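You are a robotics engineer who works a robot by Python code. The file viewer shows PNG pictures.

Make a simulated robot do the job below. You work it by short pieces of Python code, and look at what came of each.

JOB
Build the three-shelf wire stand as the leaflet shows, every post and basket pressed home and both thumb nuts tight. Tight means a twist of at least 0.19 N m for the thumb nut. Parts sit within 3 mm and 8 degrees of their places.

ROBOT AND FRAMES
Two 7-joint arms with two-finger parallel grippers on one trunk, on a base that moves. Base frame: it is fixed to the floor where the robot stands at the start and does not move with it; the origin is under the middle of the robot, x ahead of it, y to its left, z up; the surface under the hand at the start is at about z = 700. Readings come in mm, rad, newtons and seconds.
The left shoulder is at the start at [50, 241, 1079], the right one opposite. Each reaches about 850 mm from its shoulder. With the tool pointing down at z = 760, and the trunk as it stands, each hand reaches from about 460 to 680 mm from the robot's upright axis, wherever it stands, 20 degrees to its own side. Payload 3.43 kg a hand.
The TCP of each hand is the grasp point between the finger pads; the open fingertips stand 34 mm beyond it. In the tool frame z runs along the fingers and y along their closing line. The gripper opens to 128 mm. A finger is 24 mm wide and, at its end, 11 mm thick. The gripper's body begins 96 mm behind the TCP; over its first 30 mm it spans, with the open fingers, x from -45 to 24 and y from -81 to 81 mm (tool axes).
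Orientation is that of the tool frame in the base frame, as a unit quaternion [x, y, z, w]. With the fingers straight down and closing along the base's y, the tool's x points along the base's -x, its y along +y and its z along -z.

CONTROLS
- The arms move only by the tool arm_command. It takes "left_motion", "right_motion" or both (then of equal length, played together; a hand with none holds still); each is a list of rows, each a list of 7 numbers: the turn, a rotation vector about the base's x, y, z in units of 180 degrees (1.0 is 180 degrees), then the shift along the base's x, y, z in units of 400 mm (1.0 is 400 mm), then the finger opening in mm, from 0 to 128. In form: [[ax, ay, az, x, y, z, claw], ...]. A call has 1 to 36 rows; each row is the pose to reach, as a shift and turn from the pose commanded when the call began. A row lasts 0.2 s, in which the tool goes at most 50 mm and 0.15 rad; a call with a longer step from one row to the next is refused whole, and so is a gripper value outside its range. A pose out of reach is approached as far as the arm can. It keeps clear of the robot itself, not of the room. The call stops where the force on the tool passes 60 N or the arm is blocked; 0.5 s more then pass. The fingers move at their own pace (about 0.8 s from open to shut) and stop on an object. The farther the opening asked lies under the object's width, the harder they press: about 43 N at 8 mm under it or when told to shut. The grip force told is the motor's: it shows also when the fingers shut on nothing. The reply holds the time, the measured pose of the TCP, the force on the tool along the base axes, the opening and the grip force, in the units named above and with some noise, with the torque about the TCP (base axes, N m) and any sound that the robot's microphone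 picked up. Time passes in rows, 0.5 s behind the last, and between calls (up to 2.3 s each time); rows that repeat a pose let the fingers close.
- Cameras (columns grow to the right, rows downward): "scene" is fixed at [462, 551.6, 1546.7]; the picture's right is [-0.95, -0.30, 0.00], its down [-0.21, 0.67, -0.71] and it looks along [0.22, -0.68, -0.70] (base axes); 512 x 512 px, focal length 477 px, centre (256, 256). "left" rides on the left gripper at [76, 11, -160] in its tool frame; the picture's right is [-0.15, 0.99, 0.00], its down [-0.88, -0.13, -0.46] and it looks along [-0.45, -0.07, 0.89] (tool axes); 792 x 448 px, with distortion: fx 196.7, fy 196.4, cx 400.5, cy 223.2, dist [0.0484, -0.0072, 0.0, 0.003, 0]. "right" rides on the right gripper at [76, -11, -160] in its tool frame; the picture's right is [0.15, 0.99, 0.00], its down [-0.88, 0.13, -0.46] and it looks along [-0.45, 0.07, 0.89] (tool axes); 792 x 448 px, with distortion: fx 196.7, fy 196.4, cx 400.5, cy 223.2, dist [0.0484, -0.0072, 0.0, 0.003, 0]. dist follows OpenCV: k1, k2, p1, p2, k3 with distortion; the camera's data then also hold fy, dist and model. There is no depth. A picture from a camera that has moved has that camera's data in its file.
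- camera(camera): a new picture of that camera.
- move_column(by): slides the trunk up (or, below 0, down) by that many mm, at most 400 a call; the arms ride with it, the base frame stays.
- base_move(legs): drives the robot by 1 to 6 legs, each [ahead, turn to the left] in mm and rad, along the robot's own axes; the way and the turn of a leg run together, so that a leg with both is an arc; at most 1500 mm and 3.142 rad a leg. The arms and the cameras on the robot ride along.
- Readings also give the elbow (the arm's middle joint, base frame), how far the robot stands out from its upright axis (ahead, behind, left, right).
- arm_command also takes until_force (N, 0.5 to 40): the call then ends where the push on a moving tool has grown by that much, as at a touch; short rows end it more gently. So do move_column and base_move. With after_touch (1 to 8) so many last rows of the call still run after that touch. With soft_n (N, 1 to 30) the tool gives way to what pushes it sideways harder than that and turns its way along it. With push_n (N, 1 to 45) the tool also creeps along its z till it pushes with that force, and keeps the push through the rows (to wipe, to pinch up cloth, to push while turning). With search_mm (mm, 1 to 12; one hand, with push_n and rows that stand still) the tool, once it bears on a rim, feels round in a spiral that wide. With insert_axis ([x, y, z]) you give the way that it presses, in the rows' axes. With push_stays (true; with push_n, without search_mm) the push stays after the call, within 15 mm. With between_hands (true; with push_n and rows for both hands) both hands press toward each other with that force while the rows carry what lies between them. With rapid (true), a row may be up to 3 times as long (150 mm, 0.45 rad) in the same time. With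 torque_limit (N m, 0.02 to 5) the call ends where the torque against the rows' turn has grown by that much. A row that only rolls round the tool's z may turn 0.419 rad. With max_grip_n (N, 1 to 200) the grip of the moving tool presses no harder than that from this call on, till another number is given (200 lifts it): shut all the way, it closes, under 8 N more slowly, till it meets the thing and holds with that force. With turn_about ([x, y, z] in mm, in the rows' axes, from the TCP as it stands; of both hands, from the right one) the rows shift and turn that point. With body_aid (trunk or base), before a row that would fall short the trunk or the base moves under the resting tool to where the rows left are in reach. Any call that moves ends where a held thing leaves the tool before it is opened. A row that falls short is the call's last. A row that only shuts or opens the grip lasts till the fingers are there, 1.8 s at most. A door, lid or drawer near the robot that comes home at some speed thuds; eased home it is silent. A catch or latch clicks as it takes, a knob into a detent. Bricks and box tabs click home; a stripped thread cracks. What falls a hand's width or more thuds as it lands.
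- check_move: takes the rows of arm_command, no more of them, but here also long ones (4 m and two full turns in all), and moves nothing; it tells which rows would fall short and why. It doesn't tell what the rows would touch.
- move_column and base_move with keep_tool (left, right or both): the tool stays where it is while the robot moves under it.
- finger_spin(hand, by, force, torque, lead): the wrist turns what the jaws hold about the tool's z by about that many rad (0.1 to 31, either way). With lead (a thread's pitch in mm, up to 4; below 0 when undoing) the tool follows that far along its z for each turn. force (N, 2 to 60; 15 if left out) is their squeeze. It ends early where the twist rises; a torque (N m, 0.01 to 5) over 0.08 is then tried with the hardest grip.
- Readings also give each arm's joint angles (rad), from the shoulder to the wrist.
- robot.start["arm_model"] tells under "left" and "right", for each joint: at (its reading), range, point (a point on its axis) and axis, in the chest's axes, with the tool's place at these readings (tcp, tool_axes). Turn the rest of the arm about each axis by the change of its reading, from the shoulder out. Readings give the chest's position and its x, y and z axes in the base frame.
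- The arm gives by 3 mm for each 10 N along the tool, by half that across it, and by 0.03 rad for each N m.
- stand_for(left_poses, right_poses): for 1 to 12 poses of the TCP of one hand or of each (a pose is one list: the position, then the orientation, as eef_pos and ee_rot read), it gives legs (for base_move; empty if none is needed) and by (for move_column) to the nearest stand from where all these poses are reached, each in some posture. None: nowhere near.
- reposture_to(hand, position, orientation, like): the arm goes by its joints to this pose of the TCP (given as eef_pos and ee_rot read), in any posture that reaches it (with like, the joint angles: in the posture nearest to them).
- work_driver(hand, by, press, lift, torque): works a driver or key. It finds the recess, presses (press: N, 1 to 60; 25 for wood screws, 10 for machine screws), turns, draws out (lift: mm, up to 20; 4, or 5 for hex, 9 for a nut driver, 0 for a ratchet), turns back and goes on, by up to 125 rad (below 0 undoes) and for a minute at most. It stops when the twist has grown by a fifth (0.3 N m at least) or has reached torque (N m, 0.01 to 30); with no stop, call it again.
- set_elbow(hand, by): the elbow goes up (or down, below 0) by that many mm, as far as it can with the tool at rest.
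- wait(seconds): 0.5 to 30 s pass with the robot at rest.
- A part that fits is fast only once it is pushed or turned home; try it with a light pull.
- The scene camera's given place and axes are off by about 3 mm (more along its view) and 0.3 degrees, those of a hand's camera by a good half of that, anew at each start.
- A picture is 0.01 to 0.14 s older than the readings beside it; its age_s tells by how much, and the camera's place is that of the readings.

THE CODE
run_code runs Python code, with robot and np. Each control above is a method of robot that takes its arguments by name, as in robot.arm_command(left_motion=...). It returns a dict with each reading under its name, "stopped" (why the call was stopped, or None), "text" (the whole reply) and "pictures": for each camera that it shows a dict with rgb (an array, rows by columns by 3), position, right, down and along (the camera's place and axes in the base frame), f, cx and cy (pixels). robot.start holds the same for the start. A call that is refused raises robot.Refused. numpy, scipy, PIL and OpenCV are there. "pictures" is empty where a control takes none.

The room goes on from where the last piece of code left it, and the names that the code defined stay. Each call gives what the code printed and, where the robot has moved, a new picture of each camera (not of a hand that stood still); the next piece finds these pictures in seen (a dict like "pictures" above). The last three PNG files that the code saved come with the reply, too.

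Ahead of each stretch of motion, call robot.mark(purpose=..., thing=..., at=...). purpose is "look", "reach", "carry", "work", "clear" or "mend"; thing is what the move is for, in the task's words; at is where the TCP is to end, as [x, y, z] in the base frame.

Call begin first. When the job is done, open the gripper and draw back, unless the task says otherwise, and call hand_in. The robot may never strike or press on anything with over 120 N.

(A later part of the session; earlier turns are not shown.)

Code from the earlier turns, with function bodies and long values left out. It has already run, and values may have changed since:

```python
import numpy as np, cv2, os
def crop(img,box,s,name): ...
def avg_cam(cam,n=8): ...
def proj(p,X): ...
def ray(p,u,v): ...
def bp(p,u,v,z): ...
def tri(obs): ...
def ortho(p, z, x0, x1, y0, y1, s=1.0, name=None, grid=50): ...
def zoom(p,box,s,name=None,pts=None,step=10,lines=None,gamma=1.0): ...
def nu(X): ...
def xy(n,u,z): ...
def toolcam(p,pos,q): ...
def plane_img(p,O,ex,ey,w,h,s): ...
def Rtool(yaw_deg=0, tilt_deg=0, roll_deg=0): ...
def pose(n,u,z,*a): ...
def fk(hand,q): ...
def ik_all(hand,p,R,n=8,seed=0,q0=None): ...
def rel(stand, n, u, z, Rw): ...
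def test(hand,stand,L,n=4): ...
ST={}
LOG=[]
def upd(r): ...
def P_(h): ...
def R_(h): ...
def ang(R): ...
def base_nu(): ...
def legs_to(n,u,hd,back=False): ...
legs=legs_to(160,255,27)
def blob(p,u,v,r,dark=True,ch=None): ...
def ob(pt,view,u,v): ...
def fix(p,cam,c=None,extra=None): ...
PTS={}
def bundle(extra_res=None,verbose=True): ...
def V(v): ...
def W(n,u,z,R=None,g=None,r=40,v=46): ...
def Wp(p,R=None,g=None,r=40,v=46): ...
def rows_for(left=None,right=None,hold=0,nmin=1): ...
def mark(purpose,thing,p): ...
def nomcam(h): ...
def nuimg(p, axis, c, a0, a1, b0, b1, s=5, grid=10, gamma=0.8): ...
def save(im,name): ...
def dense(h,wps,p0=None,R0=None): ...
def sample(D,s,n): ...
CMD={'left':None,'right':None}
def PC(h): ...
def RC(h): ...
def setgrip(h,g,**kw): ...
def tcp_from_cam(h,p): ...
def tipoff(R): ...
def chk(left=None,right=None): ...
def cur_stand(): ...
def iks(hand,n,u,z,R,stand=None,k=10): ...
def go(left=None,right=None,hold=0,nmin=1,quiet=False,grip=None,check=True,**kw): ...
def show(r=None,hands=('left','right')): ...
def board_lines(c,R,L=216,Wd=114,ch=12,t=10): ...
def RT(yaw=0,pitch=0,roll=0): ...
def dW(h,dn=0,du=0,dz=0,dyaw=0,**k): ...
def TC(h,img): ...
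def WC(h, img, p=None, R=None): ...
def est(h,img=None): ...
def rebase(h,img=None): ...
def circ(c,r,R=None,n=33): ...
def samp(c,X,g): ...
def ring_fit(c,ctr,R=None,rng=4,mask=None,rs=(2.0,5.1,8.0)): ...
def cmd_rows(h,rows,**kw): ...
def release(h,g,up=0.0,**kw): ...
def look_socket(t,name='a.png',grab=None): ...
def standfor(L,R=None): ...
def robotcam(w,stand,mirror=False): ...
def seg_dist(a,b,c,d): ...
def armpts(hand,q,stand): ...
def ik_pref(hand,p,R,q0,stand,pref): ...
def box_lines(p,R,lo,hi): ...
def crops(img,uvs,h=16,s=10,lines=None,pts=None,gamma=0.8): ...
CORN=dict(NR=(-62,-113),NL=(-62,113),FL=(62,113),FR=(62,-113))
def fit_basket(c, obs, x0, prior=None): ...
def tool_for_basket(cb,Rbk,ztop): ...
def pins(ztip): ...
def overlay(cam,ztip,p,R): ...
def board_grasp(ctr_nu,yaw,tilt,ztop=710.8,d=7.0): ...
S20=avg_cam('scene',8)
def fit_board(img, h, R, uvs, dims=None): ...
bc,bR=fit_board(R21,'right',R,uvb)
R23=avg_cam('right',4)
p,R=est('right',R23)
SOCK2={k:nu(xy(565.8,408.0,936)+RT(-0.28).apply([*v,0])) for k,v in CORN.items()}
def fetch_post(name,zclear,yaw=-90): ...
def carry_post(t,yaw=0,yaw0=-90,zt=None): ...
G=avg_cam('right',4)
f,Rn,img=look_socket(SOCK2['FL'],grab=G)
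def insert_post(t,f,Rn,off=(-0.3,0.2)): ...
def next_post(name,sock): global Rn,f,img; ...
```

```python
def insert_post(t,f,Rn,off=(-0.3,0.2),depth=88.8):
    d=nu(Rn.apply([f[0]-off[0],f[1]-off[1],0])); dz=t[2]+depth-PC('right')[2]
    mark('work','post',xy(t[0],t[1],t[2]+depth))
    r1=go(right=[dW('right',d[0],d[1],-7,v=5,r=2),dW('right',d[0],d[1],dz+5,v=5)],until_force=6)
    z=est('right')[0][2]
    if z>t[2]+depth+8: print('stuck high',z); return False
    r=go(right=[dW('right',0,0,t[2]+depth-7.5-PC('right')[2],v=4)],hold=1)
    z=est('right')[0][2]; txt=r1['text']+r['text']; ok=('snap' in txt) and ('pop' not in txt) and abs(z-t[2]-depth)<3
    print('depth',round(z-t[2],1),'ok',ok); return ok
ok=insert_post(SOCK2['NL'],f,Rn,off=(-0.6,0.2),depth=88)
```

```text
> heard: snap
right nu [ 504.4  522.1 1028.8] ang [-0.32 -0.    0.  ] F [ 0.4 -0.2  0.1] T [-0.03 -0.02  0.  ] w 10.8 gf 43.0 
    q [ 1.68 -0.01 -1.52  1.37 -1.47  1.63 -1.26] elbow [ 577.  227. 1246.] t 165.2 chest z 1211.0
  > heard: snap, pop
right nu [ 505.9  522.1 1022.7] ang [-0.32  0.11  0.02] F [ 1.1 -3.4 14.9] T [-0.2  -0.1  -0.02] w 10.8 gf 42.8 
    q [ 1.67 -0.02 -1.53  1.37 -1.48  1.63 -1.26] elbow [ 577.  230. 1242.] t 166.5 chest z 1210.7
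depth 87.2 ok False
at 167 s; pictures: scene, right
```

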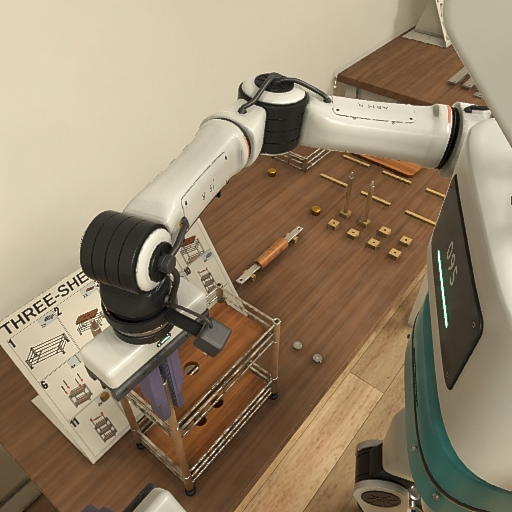

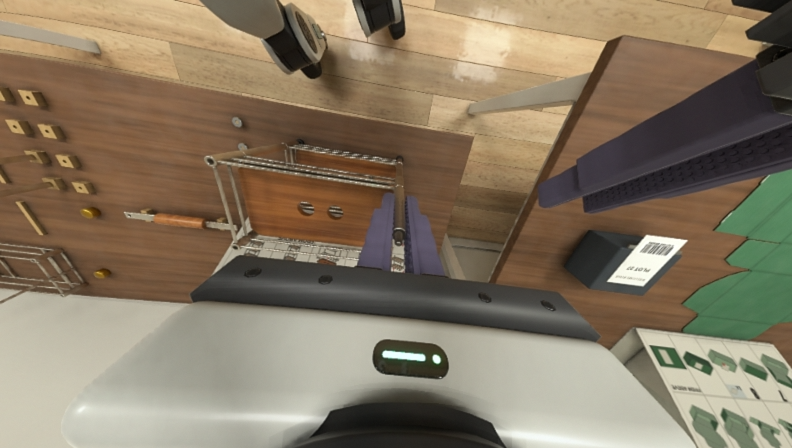

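```python
for r_ in LOG[-3:]: print([l for l in r_['text'].split('\n') if 'heard' in l], {k:r_[k] for k in r_ if 'heard' in k or 'sound' in k})
S24=avg_cam('scene',10); R24=avg_cam('right',6)
def shift(a,b,u,v,h=9):
    A=cv2.cvtColor(a['rgb'],cv2.COLOR_RGB2GRAY).astype(np.float32)[int(v)-h:int(v)+h,int(u)-h:int(u)+h]
    B=cv2.cvtColor(b['rgb'],cv2.COLOR_RGB2GRAY).astype(np.float32)
    M=np.array([[1,0,int(u)-h],[0,1,int(v)-h]],np.float32)
    try: cc,M2=cv2.findTransformECC(A,B,M.copy(),cv2.MOTION_TRANSLATION,(3,100,1e-5),None,3); return (M2-M)[:,2].round(2),round(cc,2)
    except Exception as e: return None
for nm,uv in dict(midNR=(276,321),midFR=(218,286),footNR=(273,395),footNL=(191,491),footFL=(140,445),baseNR=(274,378),baseNL=(187,478),leaflet=(100,430)).items(): print(nm,shift(S20,S24,*uv))
save(np.hstack([zoom(S20,(95,275,295,505),3.8),zoom(S24,(95,275,295,505),3.8)]),'a.png')
zoom(R24,(190,125,430,265),6,'b.png',step=20,gamma=.8)
```

```text
[] {}
['heard: snap'] {'heard': 'snap'}
['heard: snap, pop'] {'heard': 'snap, pop'}
midNR (array([ 0.2, -0. ], dtype=float32), 0.93)
midFR (array([0.2, 0.2], dtype=float32), 0.97)
footNR (array([0.1, 0.1], dtype=float32), 0.98)
footNL (array([0. , 0.2], dtype=float32), 0.99)
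footFL (array([-0.2,  0.2], dtype=float32), 1.0)
baseNR (array([ 0.2, -0.2], dtype=float32), 0.97)
baseNL (array([ 0.1, -0. ], dtype=float32), 0.95)
leaflet (array([-0.,  0.], dtype=float32), 0.99)
at 167 s; pictures: a.png, b.png
```

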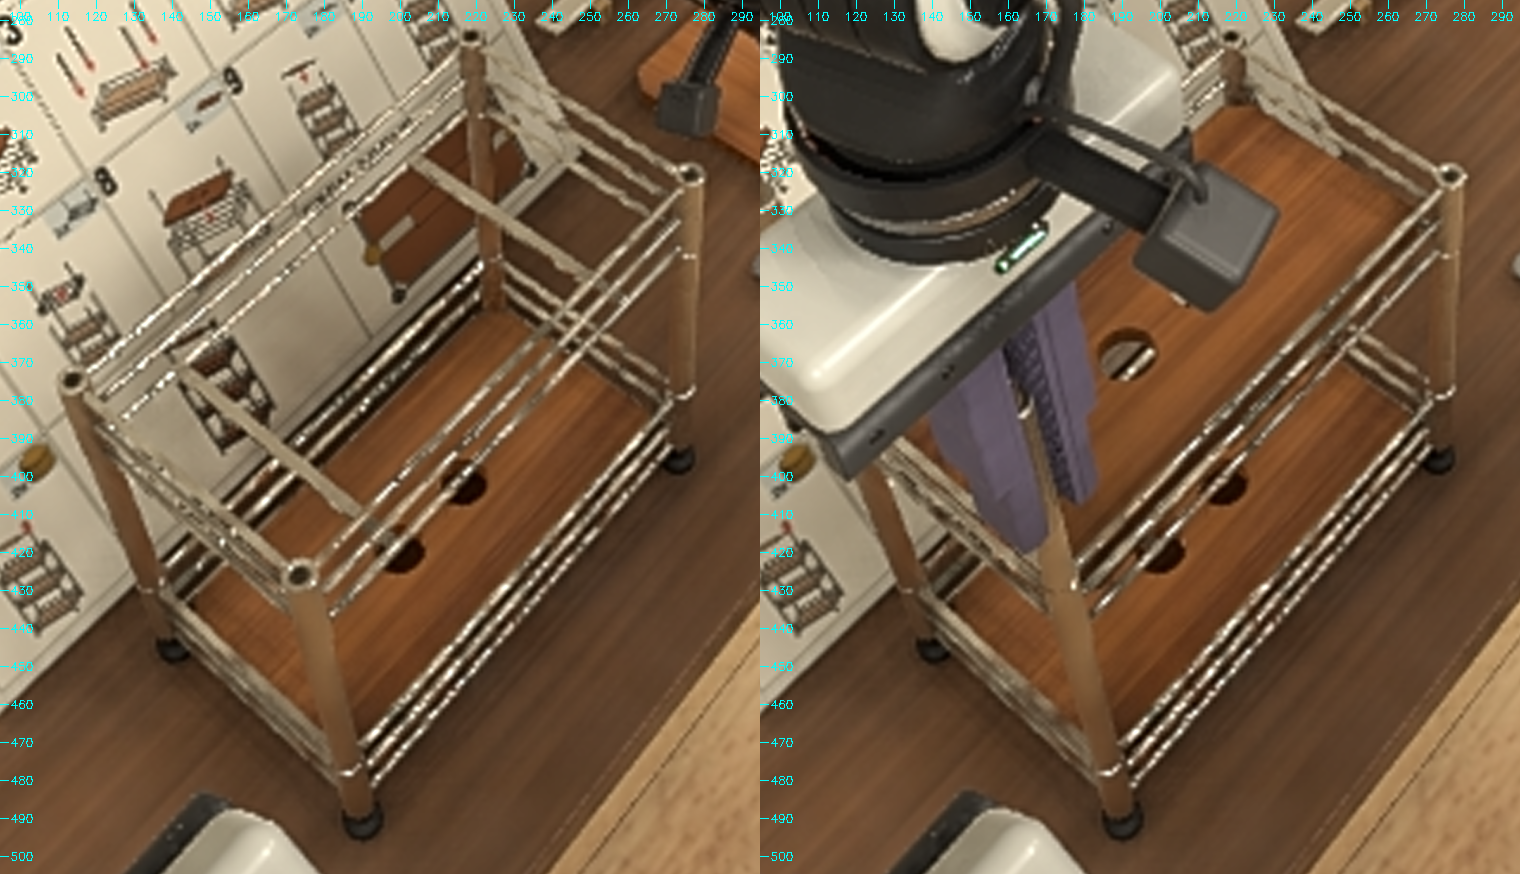

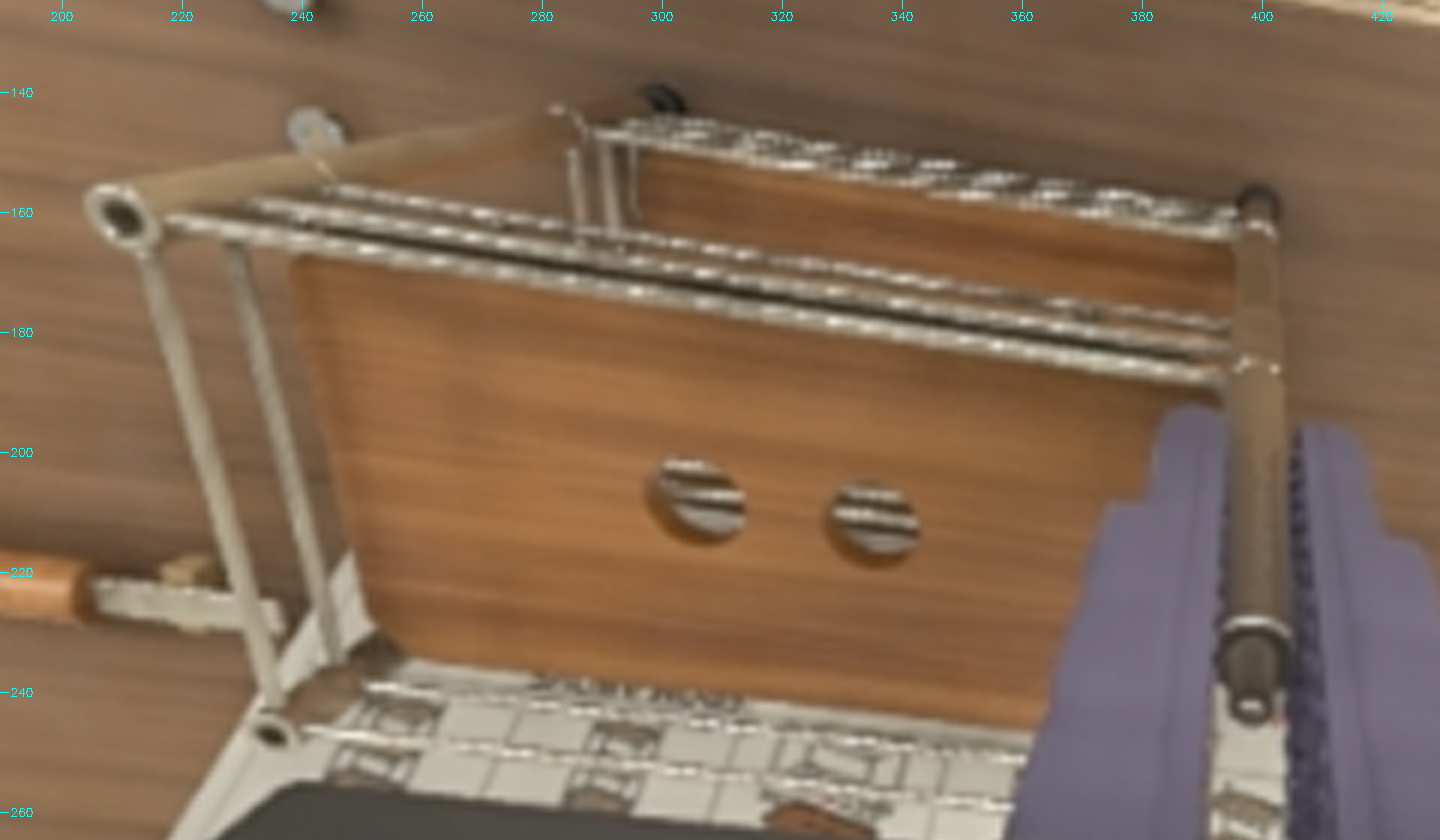

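```python
r=upd(robot.wait(seconds=1.0)); show(r,['right'])
r=go(right=[dW('right',0,0,4,v=2)],hold=2)
```

```text
right nu [ 505.9  522.2 1022.7] ang [-0.32  0.11  0.02] F [ 1.7 -3.8 13.8] T [-0.19 -0.1  -0.01] w 10.8 gf 43.1 
    q [ 1.67 -0.02 -1.53  1.37 -1.48  1.63 -1.26] elbow [ 577.  230. 1242.] t 167.5 chest z 1210.5
right nu [ 506.   522.2 1022.7] ang [-0.32  0.02 -0.11] F [ 1.8 -2.7  6. ] T [-0.08 -0.08 -0.04] w 10.8 gf 43.1 
    q [ 1.67 -0.01 -1.53  1.37 -1.48  1.63 -1.26] elbow [ 577.  230. 1242.] t 168.8 chest z 1209.9
at 169 s; pictures: scene
```

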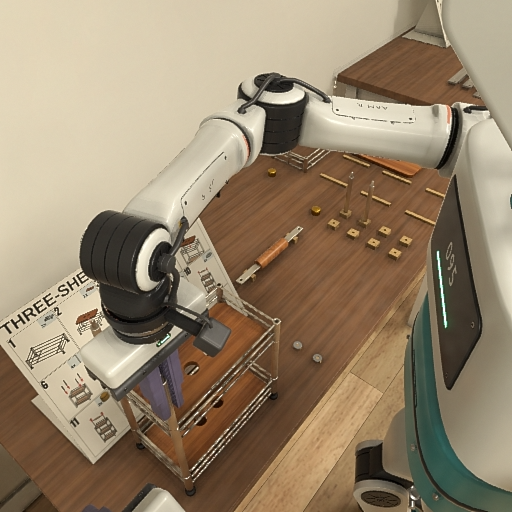

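```python
r=go(right=[dW('right',-0.5,0.8,6.0,v=2)],hold=2)
S25=avg_cam('scene',10); R25=avg_cam('right',6)
for nm,uv in dict(midNR=(276,321),midFR=(218,286),midNL=(180,432),footNR=(273,395),footNL=(191,491),footFL=(140,445),baseNR=(274,378),baseNL=(187,478)).items(): print(nm,shift(S24,S25,*uv))
for nm,uv in dict(midNR=(210,160),midFR=(236,246),holes=(335,211),wire=(385,183),baseNR=(290,146)).items(): print('hand',nm,shift(R24,R25,*uv))
```

```text
right nu [ 505.   521.9 1024. ] ang [-0.32  0.02 -0.11] F [ 1.3 -4.1 -4.1] T [ 0.02 -0.14 -0.04] w 10.8 gf 43.0 
    q [ 1.67 -0.02 -1.53  1.37 -1.48  1.63 -1.26] elbow [ 578.  232. 1242.] t 170.3 chest z 1209.3
midNR (array([0.2, 0.6], dtype=float32), 0.96)
midFR (array([0.3, 0.3], dtype=float32), 0.96)
midNL (array([-0.5,  0.5], dtype=float32), 0.91)
footNR (array([ 0.3, -0.1], dtype=float32), 0.97)
footNL (array([-0. ,  0.3], dtype=float32), 0.98)
footFL (array([-0.1,  0.3], dtype=float32), 0.99)
baseNR (array([-0. , -0.1], dtype=float32), 0.96)
baseNL (array([-0.2,  0.1], dtype=float32), 0.96)
hand midNR (array([-0.1, -1.1], dtype=float32), 0.95)
hand midFR (array([-0.2, -0.6], dtype=float32), 0.98)
hand holes (array([-0. , -0.1], dtype=float32), 0.96)
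hand wire (array([ 0.2, -0. ], dtype=float32), 0.93)
hand baseNR (array([-0.2,  0.1], dtype=float32), 0.96)
at 170 s; pictures: scene
```

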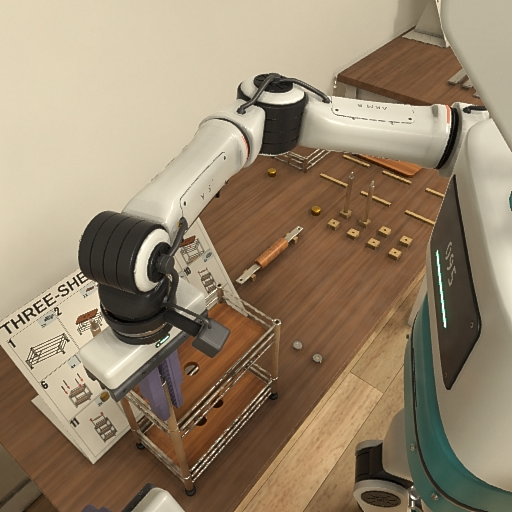

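```python
r=go(right=[dW('right',0,-1.2,2.5,v=1.5)],hold=2)
S26=avg_cam('scene',10); R26=avg_cam('right',6); print(nu(est('right',R26)[0]))
for nm,uv in dict(midNR=(276,321),midFR=(218,286),midNL=(180,432),footNR=(273,395),footNL=(191,491),footFL=(140,445),baseNR=(274,378),baseNL=(187,478)).items(): print(nm,shift(S24,S26,*uv))
for nm,uv in dict(midNR=(210,160),midFR=(236,246),holes=(335,211),wire=(385,183),baseNR=(290,146),washer=(237,122),block=(66,160)).items(): print('hand',nm,shift(R24,R26,*uv))
save(np.vstack([crops(S,[(276,338),(178,440),(120,393),(189,484)],17,10) for S in (S20,S24,S26)]),'a.png')
```

```text
right nu [ 505.4  521.2 1024.7] ang [-0.2  -0.13  0.09] F [ 2.1 -2.2 -6.6] T [ 0.12 -0.02  0.02] w 10.8 gf 43.2 
    q [ 1.67 -0.01 -1.53  1.38 -1.48  1.63 -1.26] elbow [ 576.  229. 1244.] t 171.6 chest z 1209.3
[ 504.5  521.9 1025.2]
midNR (array([0.1, 0.2], dtype=float32), 0.96)
midFR (array([0.1, 0.3], dtype=float32), 0.97)
midNL (array([-0.2,  0.2], dtype=float32), 0.84)
footNR (array([ 0.5, -0.3], dtype=float32), 0.95)
footNL (array([0.2, 0.3], dtype=float32), 0.99)
footFL (array([-0.7,  0.9], dtype=float32), 0.89)
baseNR (array([ 0.1, -0.1], dtype=float32), 0.92)
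baseNL (array([-0.2,  0.7], dtype=float32), 0.71)
hand midNR (array([ 0.2, -0.6], dtype=float32), 0.95)
hand midFR (array([-0.1, -0.4], dtype=float32), 0.99)
hand holes (array([0. , 0.2], dtype=float32), 0.86)
hand wire (array([-0.1, -0.1], dtype=float32), 0.94)
hand baseNR (array([-0.2,  0.5], dtype=float32), 0.93)
hand washer (array([-0.4,  0.6], dtype=float32), 1.0)
hand block (array([-1.4,  0.6], dtype=float32), 0.99)
at 172 s; pictures: scene, a.png
```

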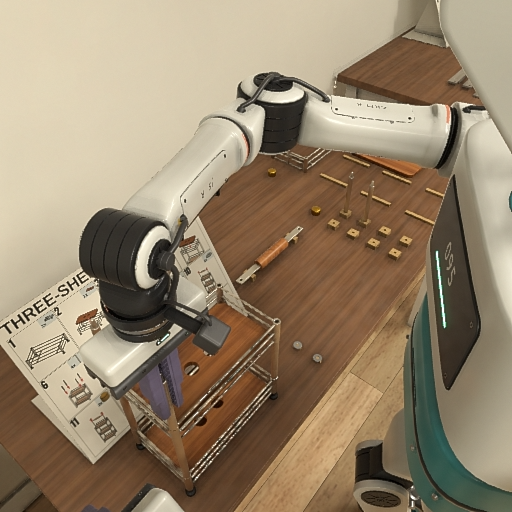

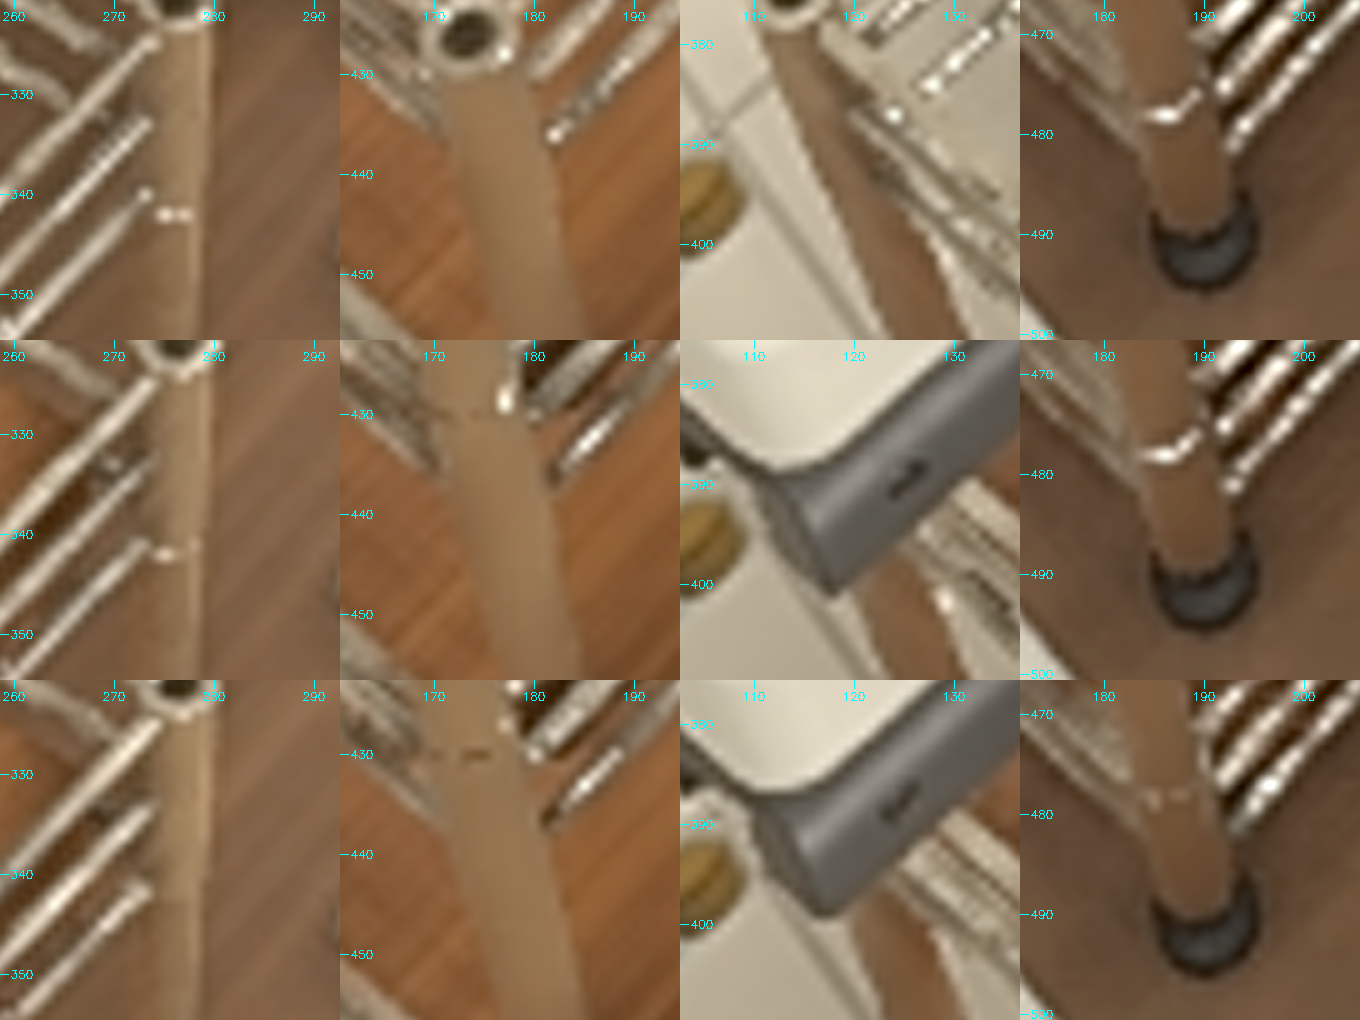

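```python
r=go(right=[dW('right',0.5,-0.3,-5,v=2.5)],hold=1)
r=release('right',28)
t=SOCK2['FL']; p=nu(PC('right'))
mark('mend','post',xy(t[0],t[1],1026))
r=go(right=[W(t[0]-40,t[1],1027,Rtool(0),v=25,r=10),W(t[0],t[1],1027,v=15)])
R27=avg_cam('right',5); p,R=est('right',R27); c=TC('right',R27); print(nu(p))
lines=[proj(c,circ([0,0,z],r_)) for z,r_ in ((p[2]-1050.5,5.6),(p[2]-936,6.5))]
zoom(R27,(375,170,425,255),10,'a.png',lines=lines,gamma=.8)
```

```text
right nu [ 503.7  522.7 1023.6] ang [-0.32 -0.    0.  ] F [ 0.2 -0.8 -0.2] T [-0.09 -0.14 -0.03] w 10.8 gf 42.7 
    q [ 1.67 -0.02 -1.53  1.37 -1.48  1.63 -1.26] elbow [ 577.  232. 1244.] t 172.7 chest z 1209.4
right nu [ 503.6  522.9 1023.6] ang [-0.32 -0.    0.  ] F [ 0.9 -1.   0.2] T [0.02 0.01 0.03] w 27.6 gf 0.0 
    q [ 1.67 -0.02 -1.53  1.37 -1.48  1.63 -1.26] elbow [ 572.  231. 1239.] t 173.5 chest z 1209.3
right nu [ 628.2  518.6 1027. ] ang [ 0.27 -0.11 -0.02] F [ 0.3  0.1 -0.3] T [ 0.02  0.02 -0.04] w 27.6 gf 0.1 
    q [ 1.66  0.01 -1.54  0.99 -1.5   1.65 -1.68] elbow [ 580.  225. 1240.] t 175.6 chest z 1209.3
[ 627.6  518.8 1026.3]
at 176 s; pictures: scene, right, a.png
```

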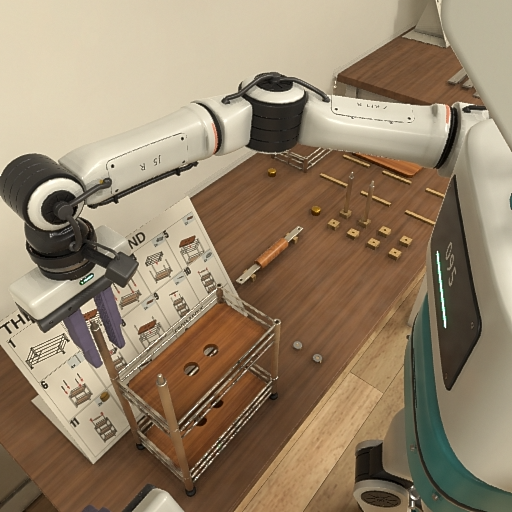

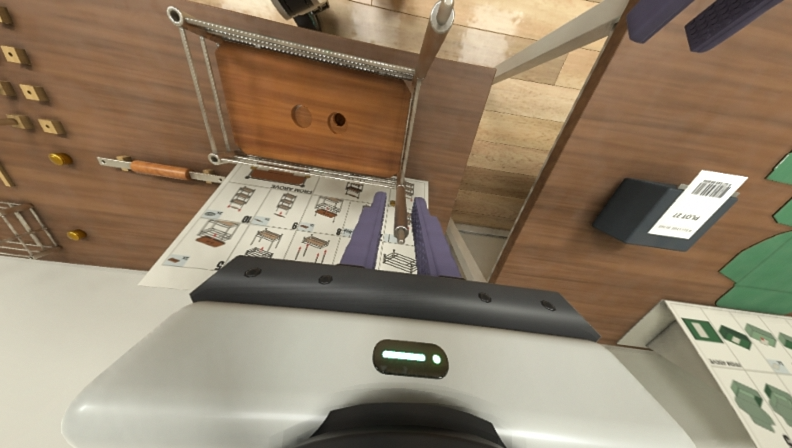

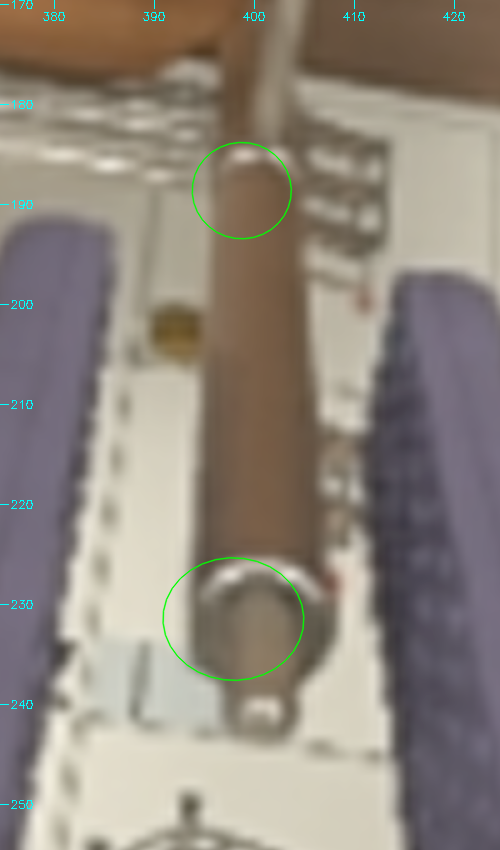

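```python
CMD['right']=(p,RC('right'))
r=go(right=[dW('right',0.3,2.1,0,v=3)],grip={'right':0})
rebase('right')
r=go(right=[dW('right',0,0,-6.5,v=3)],hold=2)
```

```text
right nu [ 629.3  522.1 1026.4] ang [ 0.13 -0.2  -0.15] F [-0.  -0.5 -0.4] T [-0.02  0.02 -0.02] w 10.8 gf 42.8 
    q [ 1.66  0.   -1.54  0.98 -1.5   1.65 -1.68] elbow [ 580.  226. 1237.] t 176.9 chest z 1209.3
right nu [ 629.1  522.  1026.4] ang [ 0.13 -0.09 -0.13] F [ 1.  -0.5 11. ] T [-0.1   0.06  0.  ] w 10.8 gf 42.8 
    q [ 1.66  0.   -1.54  0.98 -1.51  1.64 -1.68] elbow [ 580.  226. 1237.] t 178.2 chest z 1209.7
at 178 s; pictures: scene, right
```

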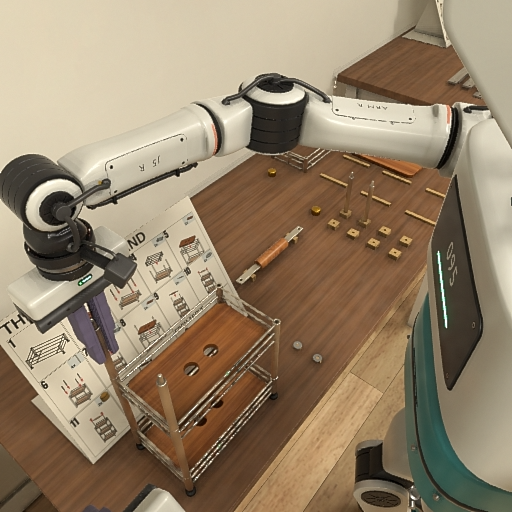

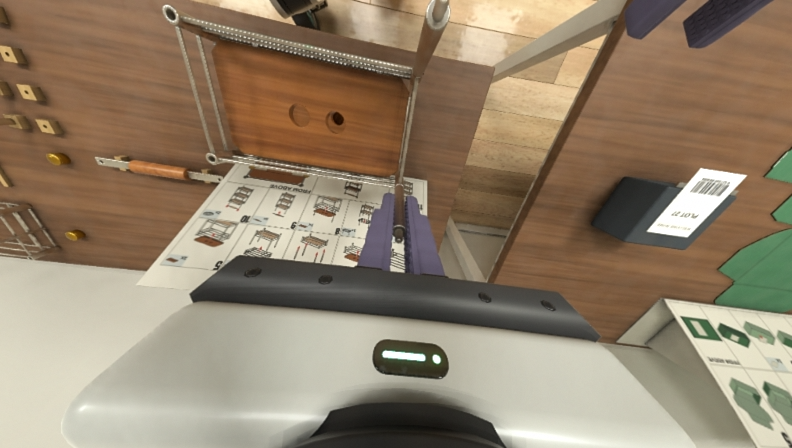

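```python
r=go(right=[dW('right',0,0,9,v=3.5)],hold=2)
Fz=ST['right_wrist_force'][2]
if Fz<-2.5 and 'heard' not in r['text']:
    mark('clear','post',PC('right')+[0,0,90])
    release('right',28,up=-2.5)
    fetch_post('B3',1104); G=avg_cam('right',4)
    carry_post(SOCK2['FR'])
    f,Rn,img=look_socket(SOCK2['FR'],grab=G)
```

```text
right nu [ 629.4  521.8 1027.7] ang [ 0.13  0.02 -0.11] F [-1.5 -2.  -6.4] T [ 0.08 -0.12 -0.05] w 10.8 gf 43.5 
    q [ 1.67  0.   -1.54  0.98 -1.51  1.65 -1.68] elbow [ 580.  227. 1241.] t 179.7 chest z 1210.7
right nu [ 629.9  523.1 1027.1] ang [ 0.13 -0.    0.  ] F [-0.5  0.2  0.8] T [-0.02  0.02  0.  ] w 27.7 gf 0.0 
    q [ 1.67  0.   -1.54  0.98 -1.51  1.64 -1.68] elbow [ 580.  225. 1238.] t 181.0 chest z 1210.8
right nu [ 620.1 -262.4  802.6] ang [-89.94  -0.29  -0.22] F [ 0.5  0.1 -0.4] T [ 0.05 -0.07  0.01] w 10.5 gf 42.9 
    q [ 1.87  2.03 -2.24  1.46 -1.66  1.17 -1.59] elbow [ 348. -240. 1160.] t 187.4 chest z 1207.7
right nu [ 626.9  294.3 1048.2] ang [ 0.02 -0.09 -0.13] F [-0.3 -0.4 -0.9] T [-0.03 -0.04 -0.02] w 10.5 gf 43.8 
    q [ 1.78  0.77 -1.6   1.87 -1.39  1.64 -1.55] elbow [ 615.   -5. 1259.] t 191.9 chest z 1210.3
tcp [ 626.44  293.46 1048.38] [ 0.08  0.02 -0.15] socket in tool: predicted [ -0.77   1.52 112.37] seen [  0.03   3.02 112.37] world [626.44 296.2  936.  ]
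at 192 s; pictures: scene, right, a.png
```

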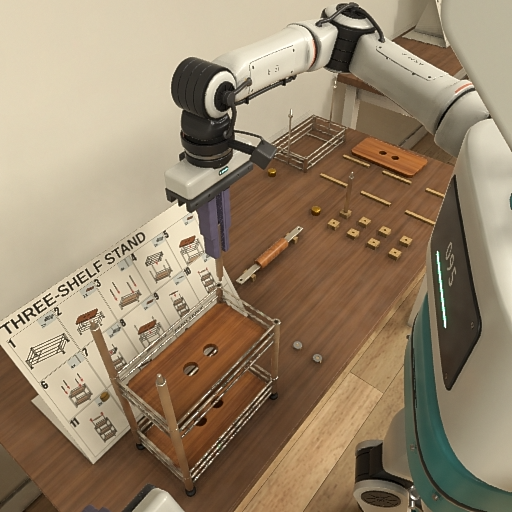

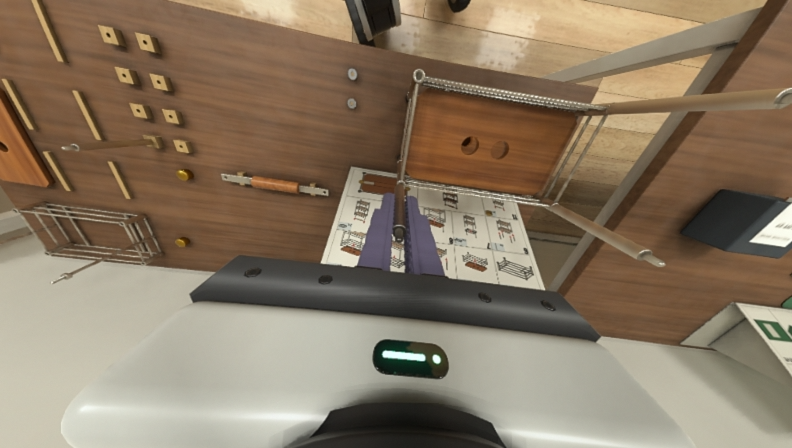

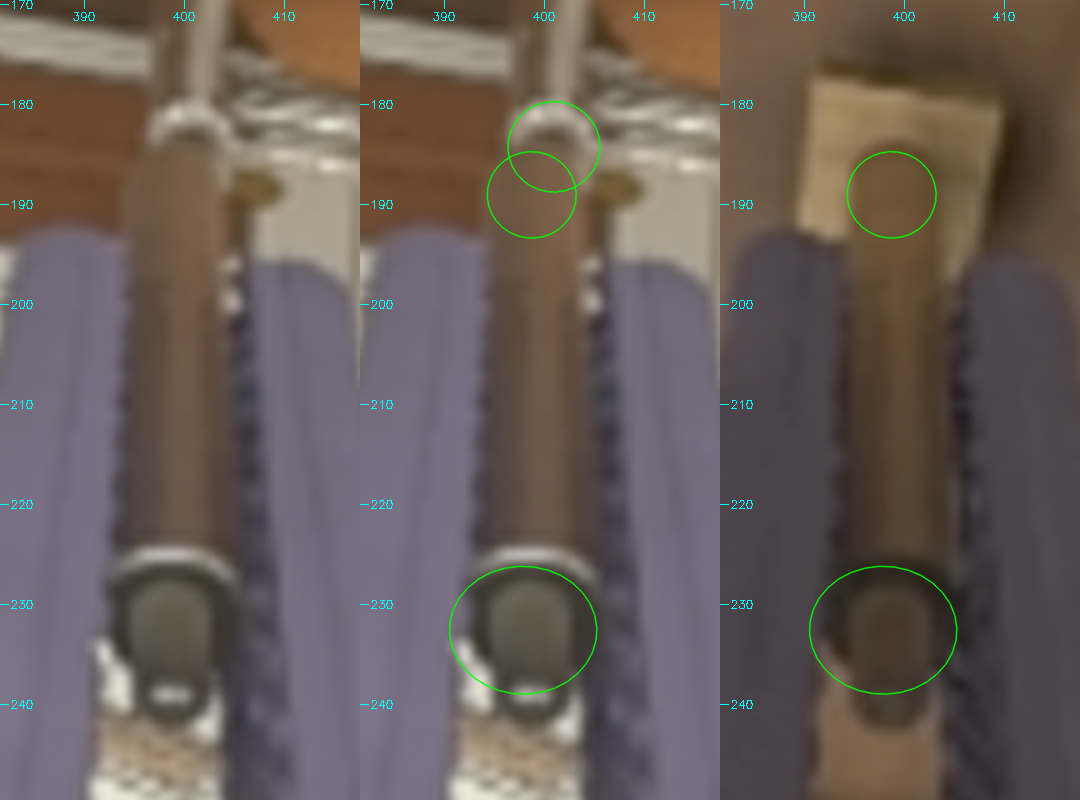

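```python
def insert_post(t,f,Rn,off=(-0.3,0.2),depth=88.8):
    d=nu(Rn.apply([f[0]-off[0],f[1]-off[1],0])); dz=t[2]+depth-PC('right')[2]
    mark('work','post',xy(t[0],t[1],t[2]+depth))
    r1=go(right=[dW('right',d[0],d[1],-6,v=4,r=2),dW('right',d[0],d[1],dz+5,v=5)],until_force=6)
    z=est('right')[0][2]
    if z>t[2]+depth+8: print('stuck high',z); return False
    r=go(right=[dW('right',0,0,t[2]+depth-6.5-PC('right')[2],v=2)],hold=2)
    z=est('right')[0][2]; txt=r1['text']+r['text']; ok=('snap' in txt) and ('pop' not in txt) and abs(z-t[2]-depth)<3
    print('depth',round(z-t[2],1),'ok',ok); return ok
ok=insert_post(SOCK2['FR'],f,Rn,off=(1.5,0.3),depth=88.3)
```

```text
right nu [ 629.7  296.1 1030. ] ang [ 0.02 -0.09 -0.13] F [-0.3 -0.1 -0.5] T [-0.04  0.01 -0.01] w 10.5 gf 42.8 
    q [ 1.75  0.77 -1.61  1.87 -1.42  1.61 -1.55] elbow [ 613.   -3. 1251.] t 193.3 chest z 1210.3
  > heard: snap
right nu [ 629.3  296.1 1025. ] ang [-0.09 -0.11 -0.02] F [ 0.3 -4.3 12.7] T [-0.08  0.21  0.05] w 10.5 gf 43.1 
    q [ 1.74  0.77 -1.62  1.87 -1.44  1.6  -1.55] elbow [ 617.   -5. 1245.] t 195.4 chest z 1210.8
depth 87.9 ok True
at 195 s; pictures: scene, right
```

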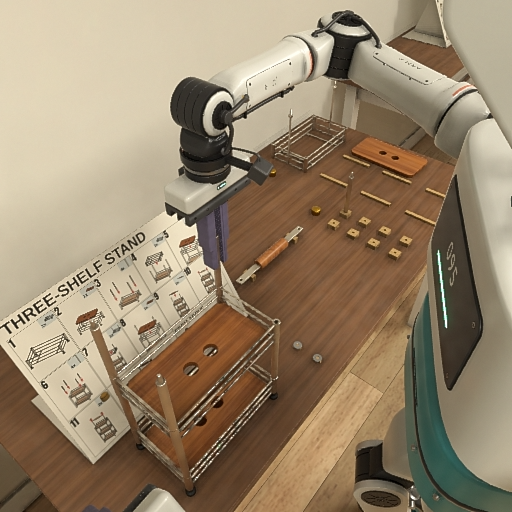

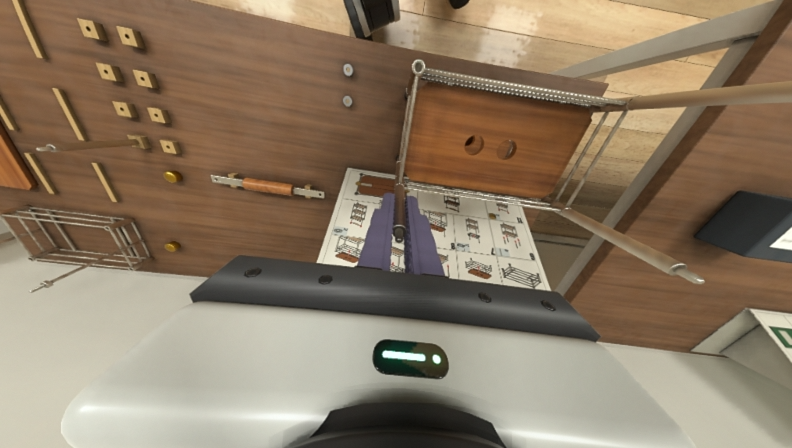

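```python
mark('clear','post',PC('right')+[0,0,90])
release('right',28,up=5)
fetch_post('B4',1104); G=avg_cam('right',4)
SOCK2['NR']=SOCK2['NR']+[-0.5,1,0]
carry_post(SOCK2['NR'])
f,Rn,img=look_socket(SOCK2['NR'],grab=G)
```

```text
right nu [ 629.5  297.4 1025.3] ang [-0.09 -0.13  0.09] F [ 0.1  0.  -0.8] T [ 0.   -0.01 -0.02] w 27.8 gf 0.0 
    q [ 1.74  0.77 -1.62  1.87 -1.43  1.6  -1.55] elbow [ 617.   -5. 1245.] t 196.1 chest z 1209.3
right nu [ 681.4 -262.6  801.5] ang [-89.94  -0.     0.  ] F [ 2.8  0.4 -0.4] T [-0.05 -0.2  -0.02] w 10.6 gf 42.3 
    q [ 1.79  1.76 -2.33  1.24 -1.42  1.04 -1.64] elbow [ 422. -223. 1188.] t 201.8 chest z 1211.3
right nu [ 503.4  294.9 1049.2] ang [-0.32 -0.23 -0.04] F [-0.6 -0.2 -0.7] T [ 0.03  0.03 -0.01] w 10.6 gf 43.1 
    q [ 1.8   0.69 -1.53  2.22 -1.32  1.61 -1.12] elbow [ 616.   18. 1268.] t 206.5 chest z 1211.1
tcp [ 502.97  295.39 1048.76] [-0.31 -0.21 -0.08] socket in tool: predicted [ -0.19   1.07 112.76] seen [  0.01   1.37 112.76] world [502.55 296.61 936.  ]
at 206 s; pictures: scene, right, a.png
```

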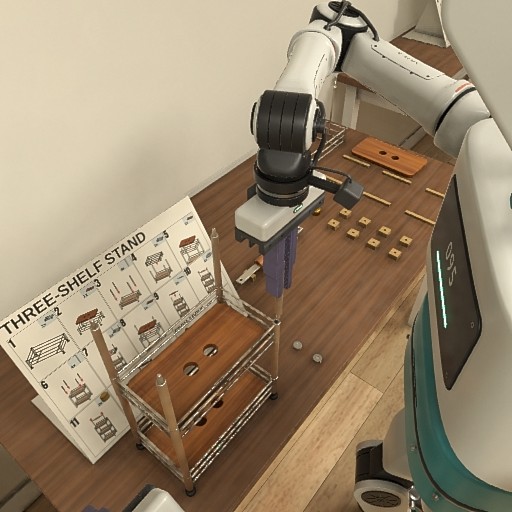

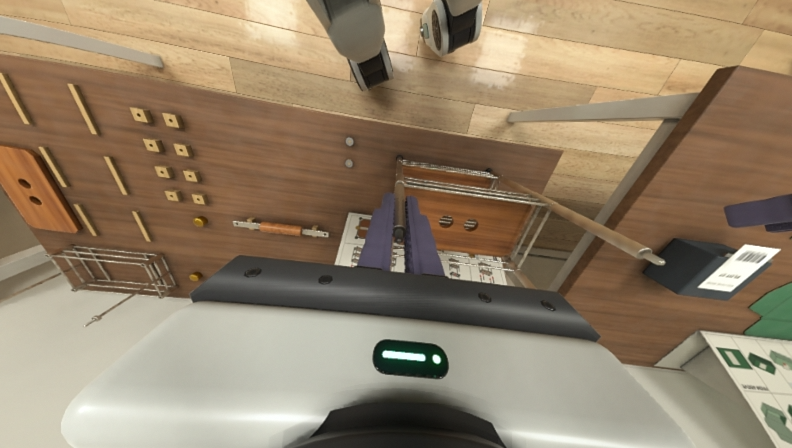

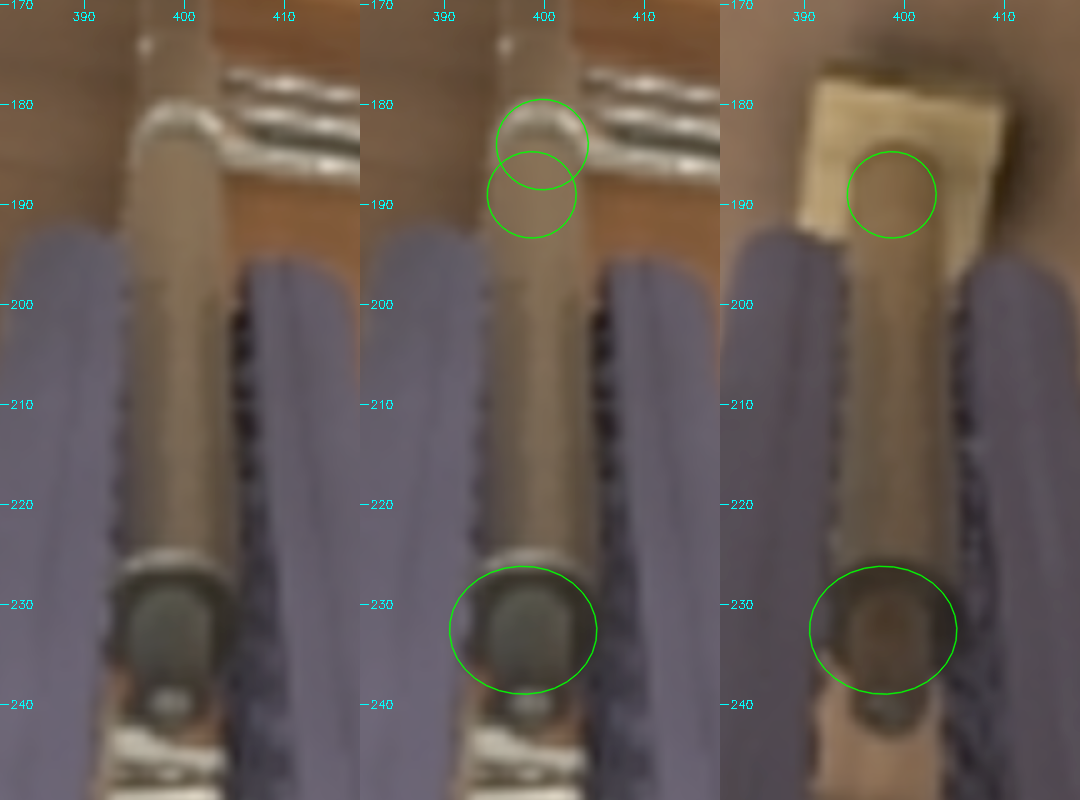

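```python
R28=img
ok=insert_post(SOCK2['NR'],f,Rn,off=(1.7,0.5),depth=87.8)
```

```text
right nu [ 504.6  296.7 1028.5] ang [-0.43 -0.02  0.11] F [1.5 1.2 1.5] T [ 0.11 -0.11  0.01] w 10.6 gf 42.9 
    q [ 1.76  0.7  -1.56  2.24 -1.38  1.58 -1.11] elbow [ 615.   18. 1257.] t 208.0 chest z 1211.1
  > heard: snap
right nu [ 505.3  294.5 1024.2] ang [-0.43  0.11  0.02] F [ 0.8 -3.2 19. ] T [-0.08 -0.04  0.  ] w 10.6 gf 42.7 
    q [ 1.74  0.69 -1.57  2.23 -1.4   1.58 -1.11] elbow [ 618.   19. 1252.] t 210.1 chest z 1209.7
depth 87.3 ok True
at 210 s; pictures: scene, right
```

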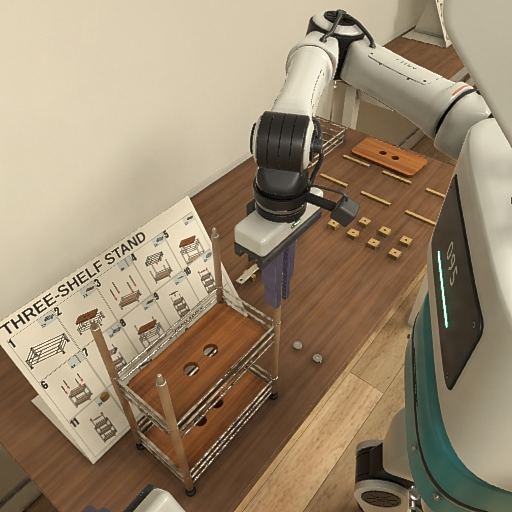

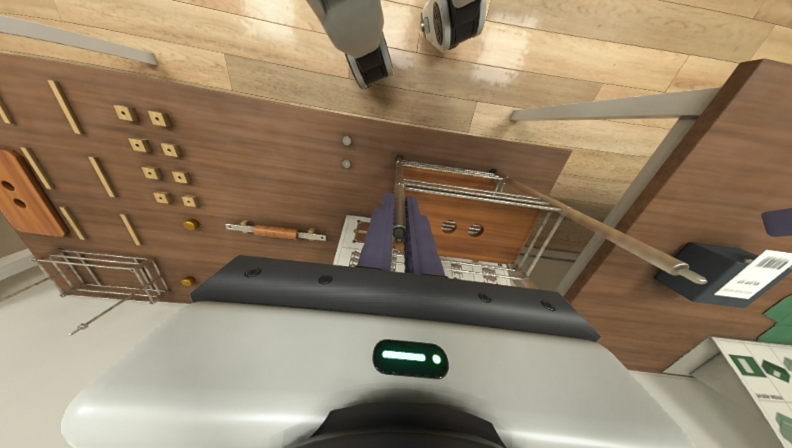

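```python
for nm,vw,uv in (('tNL','R1',(124.7,128.7)),('tFL','R1',(119,181.8)),('tNL','S0',(305,157.5)),('tFL','S0',(272.7,144.3)),('tNR','S0',(345.7,127.5)),('tFR','S0',(313.7,115.3))):
    print(nm,vw,nu(bp(V(vw),*uv,750.3)))
def best(hand,stand,n,u,z,R,q0=None):
    p,Rm=rel(stand,n,u,z,R); out=[]
    for q0 in ([1.6,1.8,-1.9,1.2,-1.5,1.2,-1.5],[1.8,0.4,-1.6,1.2,-1.4,1.7,0.]):
        s=ik_all(hand,p,Rm,1,q0=np.array(q0))
        if s: out.append(s[0])
    if not out: return 'NO'
    m,q=max(out,key=lambda a:a[0])
    with np.printoptions(precision=2): return '%.2f %s'%(m,q)
for st3 in ((200,-60,62),(200,-110,75),(205,-90,70)):
    print(st3)
    for nm,cz,a in (('top pick',1110,(885,-482,736,Rtool(-90))),('top place',1229,(504,408,1110,Rtool(-90))),('b3 pick',1150,(720,-584,739,Rtool(-92,27))),('b3 place',1229,(555,408,1290,Rtool(0,27))),
                    ('handle pick',1229,(735,-2,745,Rtool(90,25))),('handle place',1229,(566,408,1290,Rtool(90,25))),('washer L',1229,(566,505,1290,Rtool(90,35))),('nut2',1110,(948,-286,745,Rtool(-30))),('nutR',1229,(566,295,1300,Rtool(30)))):
        print('  ',nm,best('right',(*st3,cz),*a))
```

```text
tNL R1 [ 883.7 -366.4  750.3]
tFL R1 [1007.6 -366.9  750.3]
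tNL S0 [ 885.6 -364.2  750.3]
tFL S0 [1005.7 -362.6  750.3]
tNR S0 [ 881.6 -591.5  750.3]
tFR S0 [1007.9 -593.8  750.3]
(200, -60, 62)
   top pick 0.44 [ 1.95  2.13 -2.05  0.7  -1.59  1.32 -1.87]
   top place 0.43 [ 1.94  0.12 -1.85  1.01 -1.14  1.58  0.35]
   b3 pick 0.16 [ 1.36  2.36 -2.41  1.39 -1.82  0.73 -1.16]
   b3 place 0.11 [ 2.22 -0.21 -2.1   0.48 -1.2   1.9  -1.56]
   handle pick NO
   handle place 0.20 [ 2.07  0.39 -1.48  1.16 -1.39  1.59 -2.81]
   washer L 0.06 [ 1.97  0.19 -1.39  0.83 -1.56  1.42 -2.95]
   nut2 0.58 [ 1.34  1.8  -1.96  1.03 -1.17  1.08 -2.42]
   nutR 0.17 [ 2.41  0.34 -2.    1.11 -0.83  1.83 -1.89]
(200, -110, 75)
   top pick 0.27 [ 1.62  2.3  -2.22  0.74 -1.12  1.15 -1.91]
   top place 0.41 [ 1.94  0.34 -1.88  1.05 -1.18  1.59  0.39]
   b3 pick 0.02 [ 1.34  2.54 -2.54  1.4  -1.75  0.63 -1.13]
   b3 place 0.12 [ 2.23 -0.01 -2.23  0.56 -1.18  1.89 -1.51]
   handle pick 0.15 [ 1.3   1.73 -2.42  1.86 -2.57  0.09 -2.49]
   handle place 0.23 [ 2.15  0.6  -1.63  1.2  -1.37  1.58 -2.77]
   washer L 0.10 [ 2.    0.41 -1.49  0.89 -1.56  1.42 -2.9 ]
   nut2 0.50 [ 1.29  2.03 -2.07  1.09 -1.05  1.   -2.44]
   nutR 0.19 [ 2.51  0.49 -2.21  1.15 -0.8   1.82 -1.86]
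(205, -90, 70)
   top pick 0.34 [ 1.62  2.23 -2.21  0.77 -1.13  1.14 -1.89]
   top place 0.42 [ 1.94  0.25 -1.87  1.04 -1.16  1.59  0.39]
   b3 pick 0.07 [ 1.33  2.48 -2.5   1.42 -1.79  0.65 -1.13]
   b3 place 0.12 [ 2.23 -0.1  -2.21  0.54 -1.15  1.89 -1.52]
   handle pick 0.30 [ 1.11  1.66 -2.22  1.87 -2.56  0.11 -2.51]
   handle place 0.23 [ 2.12  0.51 -1.58  1.2  -1.37  1.58 -2.77]
   washer L 0.10 [ 1.99  0.33 -1.45  0.88 -1.56  1.42 -2.9 ]
   nut2 0.55 [ 1.32  1.97 -2.02  1.11 -1.14  1.03 -2.41]
   nutR 0.19 [ 2.47  0.43 -2.12  1.15 -0.81  1.82 -1.86]
at 210 s; pictures: none, as the robot has not moved
```

```python
mark('clear','post',PC('right')+[0,0,110])
release('right',30,up=6)
p=nu(PC('right'))
mark('reach','top basket',xy(883,-479,736))
r=go(right=[W(p[0],p[1],1135,r=30,v=40),W(600,50,1135,Rtool(-55),r=150),W(545,-200,1135,Rtool(-110))])
S29=avg_cam('scene',10)
legs=legs_to(200,-60,62,back=True); print(legs)
r=upd(robot.base_move(legs=legs)); CMD['left']=CMD['right']=None; show(r); print(cur_stand())
```

```text
right nu [ 504.3  295.2 1021.6] ang [ 0.15  0.02 -0.11] F [-0.4 -0.4  0.6] T [-0.02  0.02 -0.04] w 29.6 gf 0.0 
    q [ 1.74  0.7  -1.57  2.24 -1.4   1.58 -1.12] elbow [ 618.   15. 1254.] t 211.1 chest z 1209.5
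Traceback (most recent call last):
  File "code68", line 6, in <module>
    r=go(right=[W(p[0],p[1],1135,r=30,v=40),W(600,50,1135,Rtool(-55),r=150),W(545,-200,1135,Rtool(-110))])
  File "code21", line 6, in go
    if not t.startswith('every row'): raise RuntimeError('not moved: '+t)
                                      ^^^^^^^^^^^^^^^^^^^^^^^^^^^^^^^^^^^
RuntimeError: not moved: right hand would fall short: row 11, 12, 13, 14, 15, 16, 17, 18 (row 11: joint 1, 6 at its end (1 is at the shoulder); short by 26.0 mm and 0.087 rad; another posture of the arm reaches the last pose; with body_aid the robot looks for a place from which the rows are in reach)
at 211 s; pictures: scene, right
```

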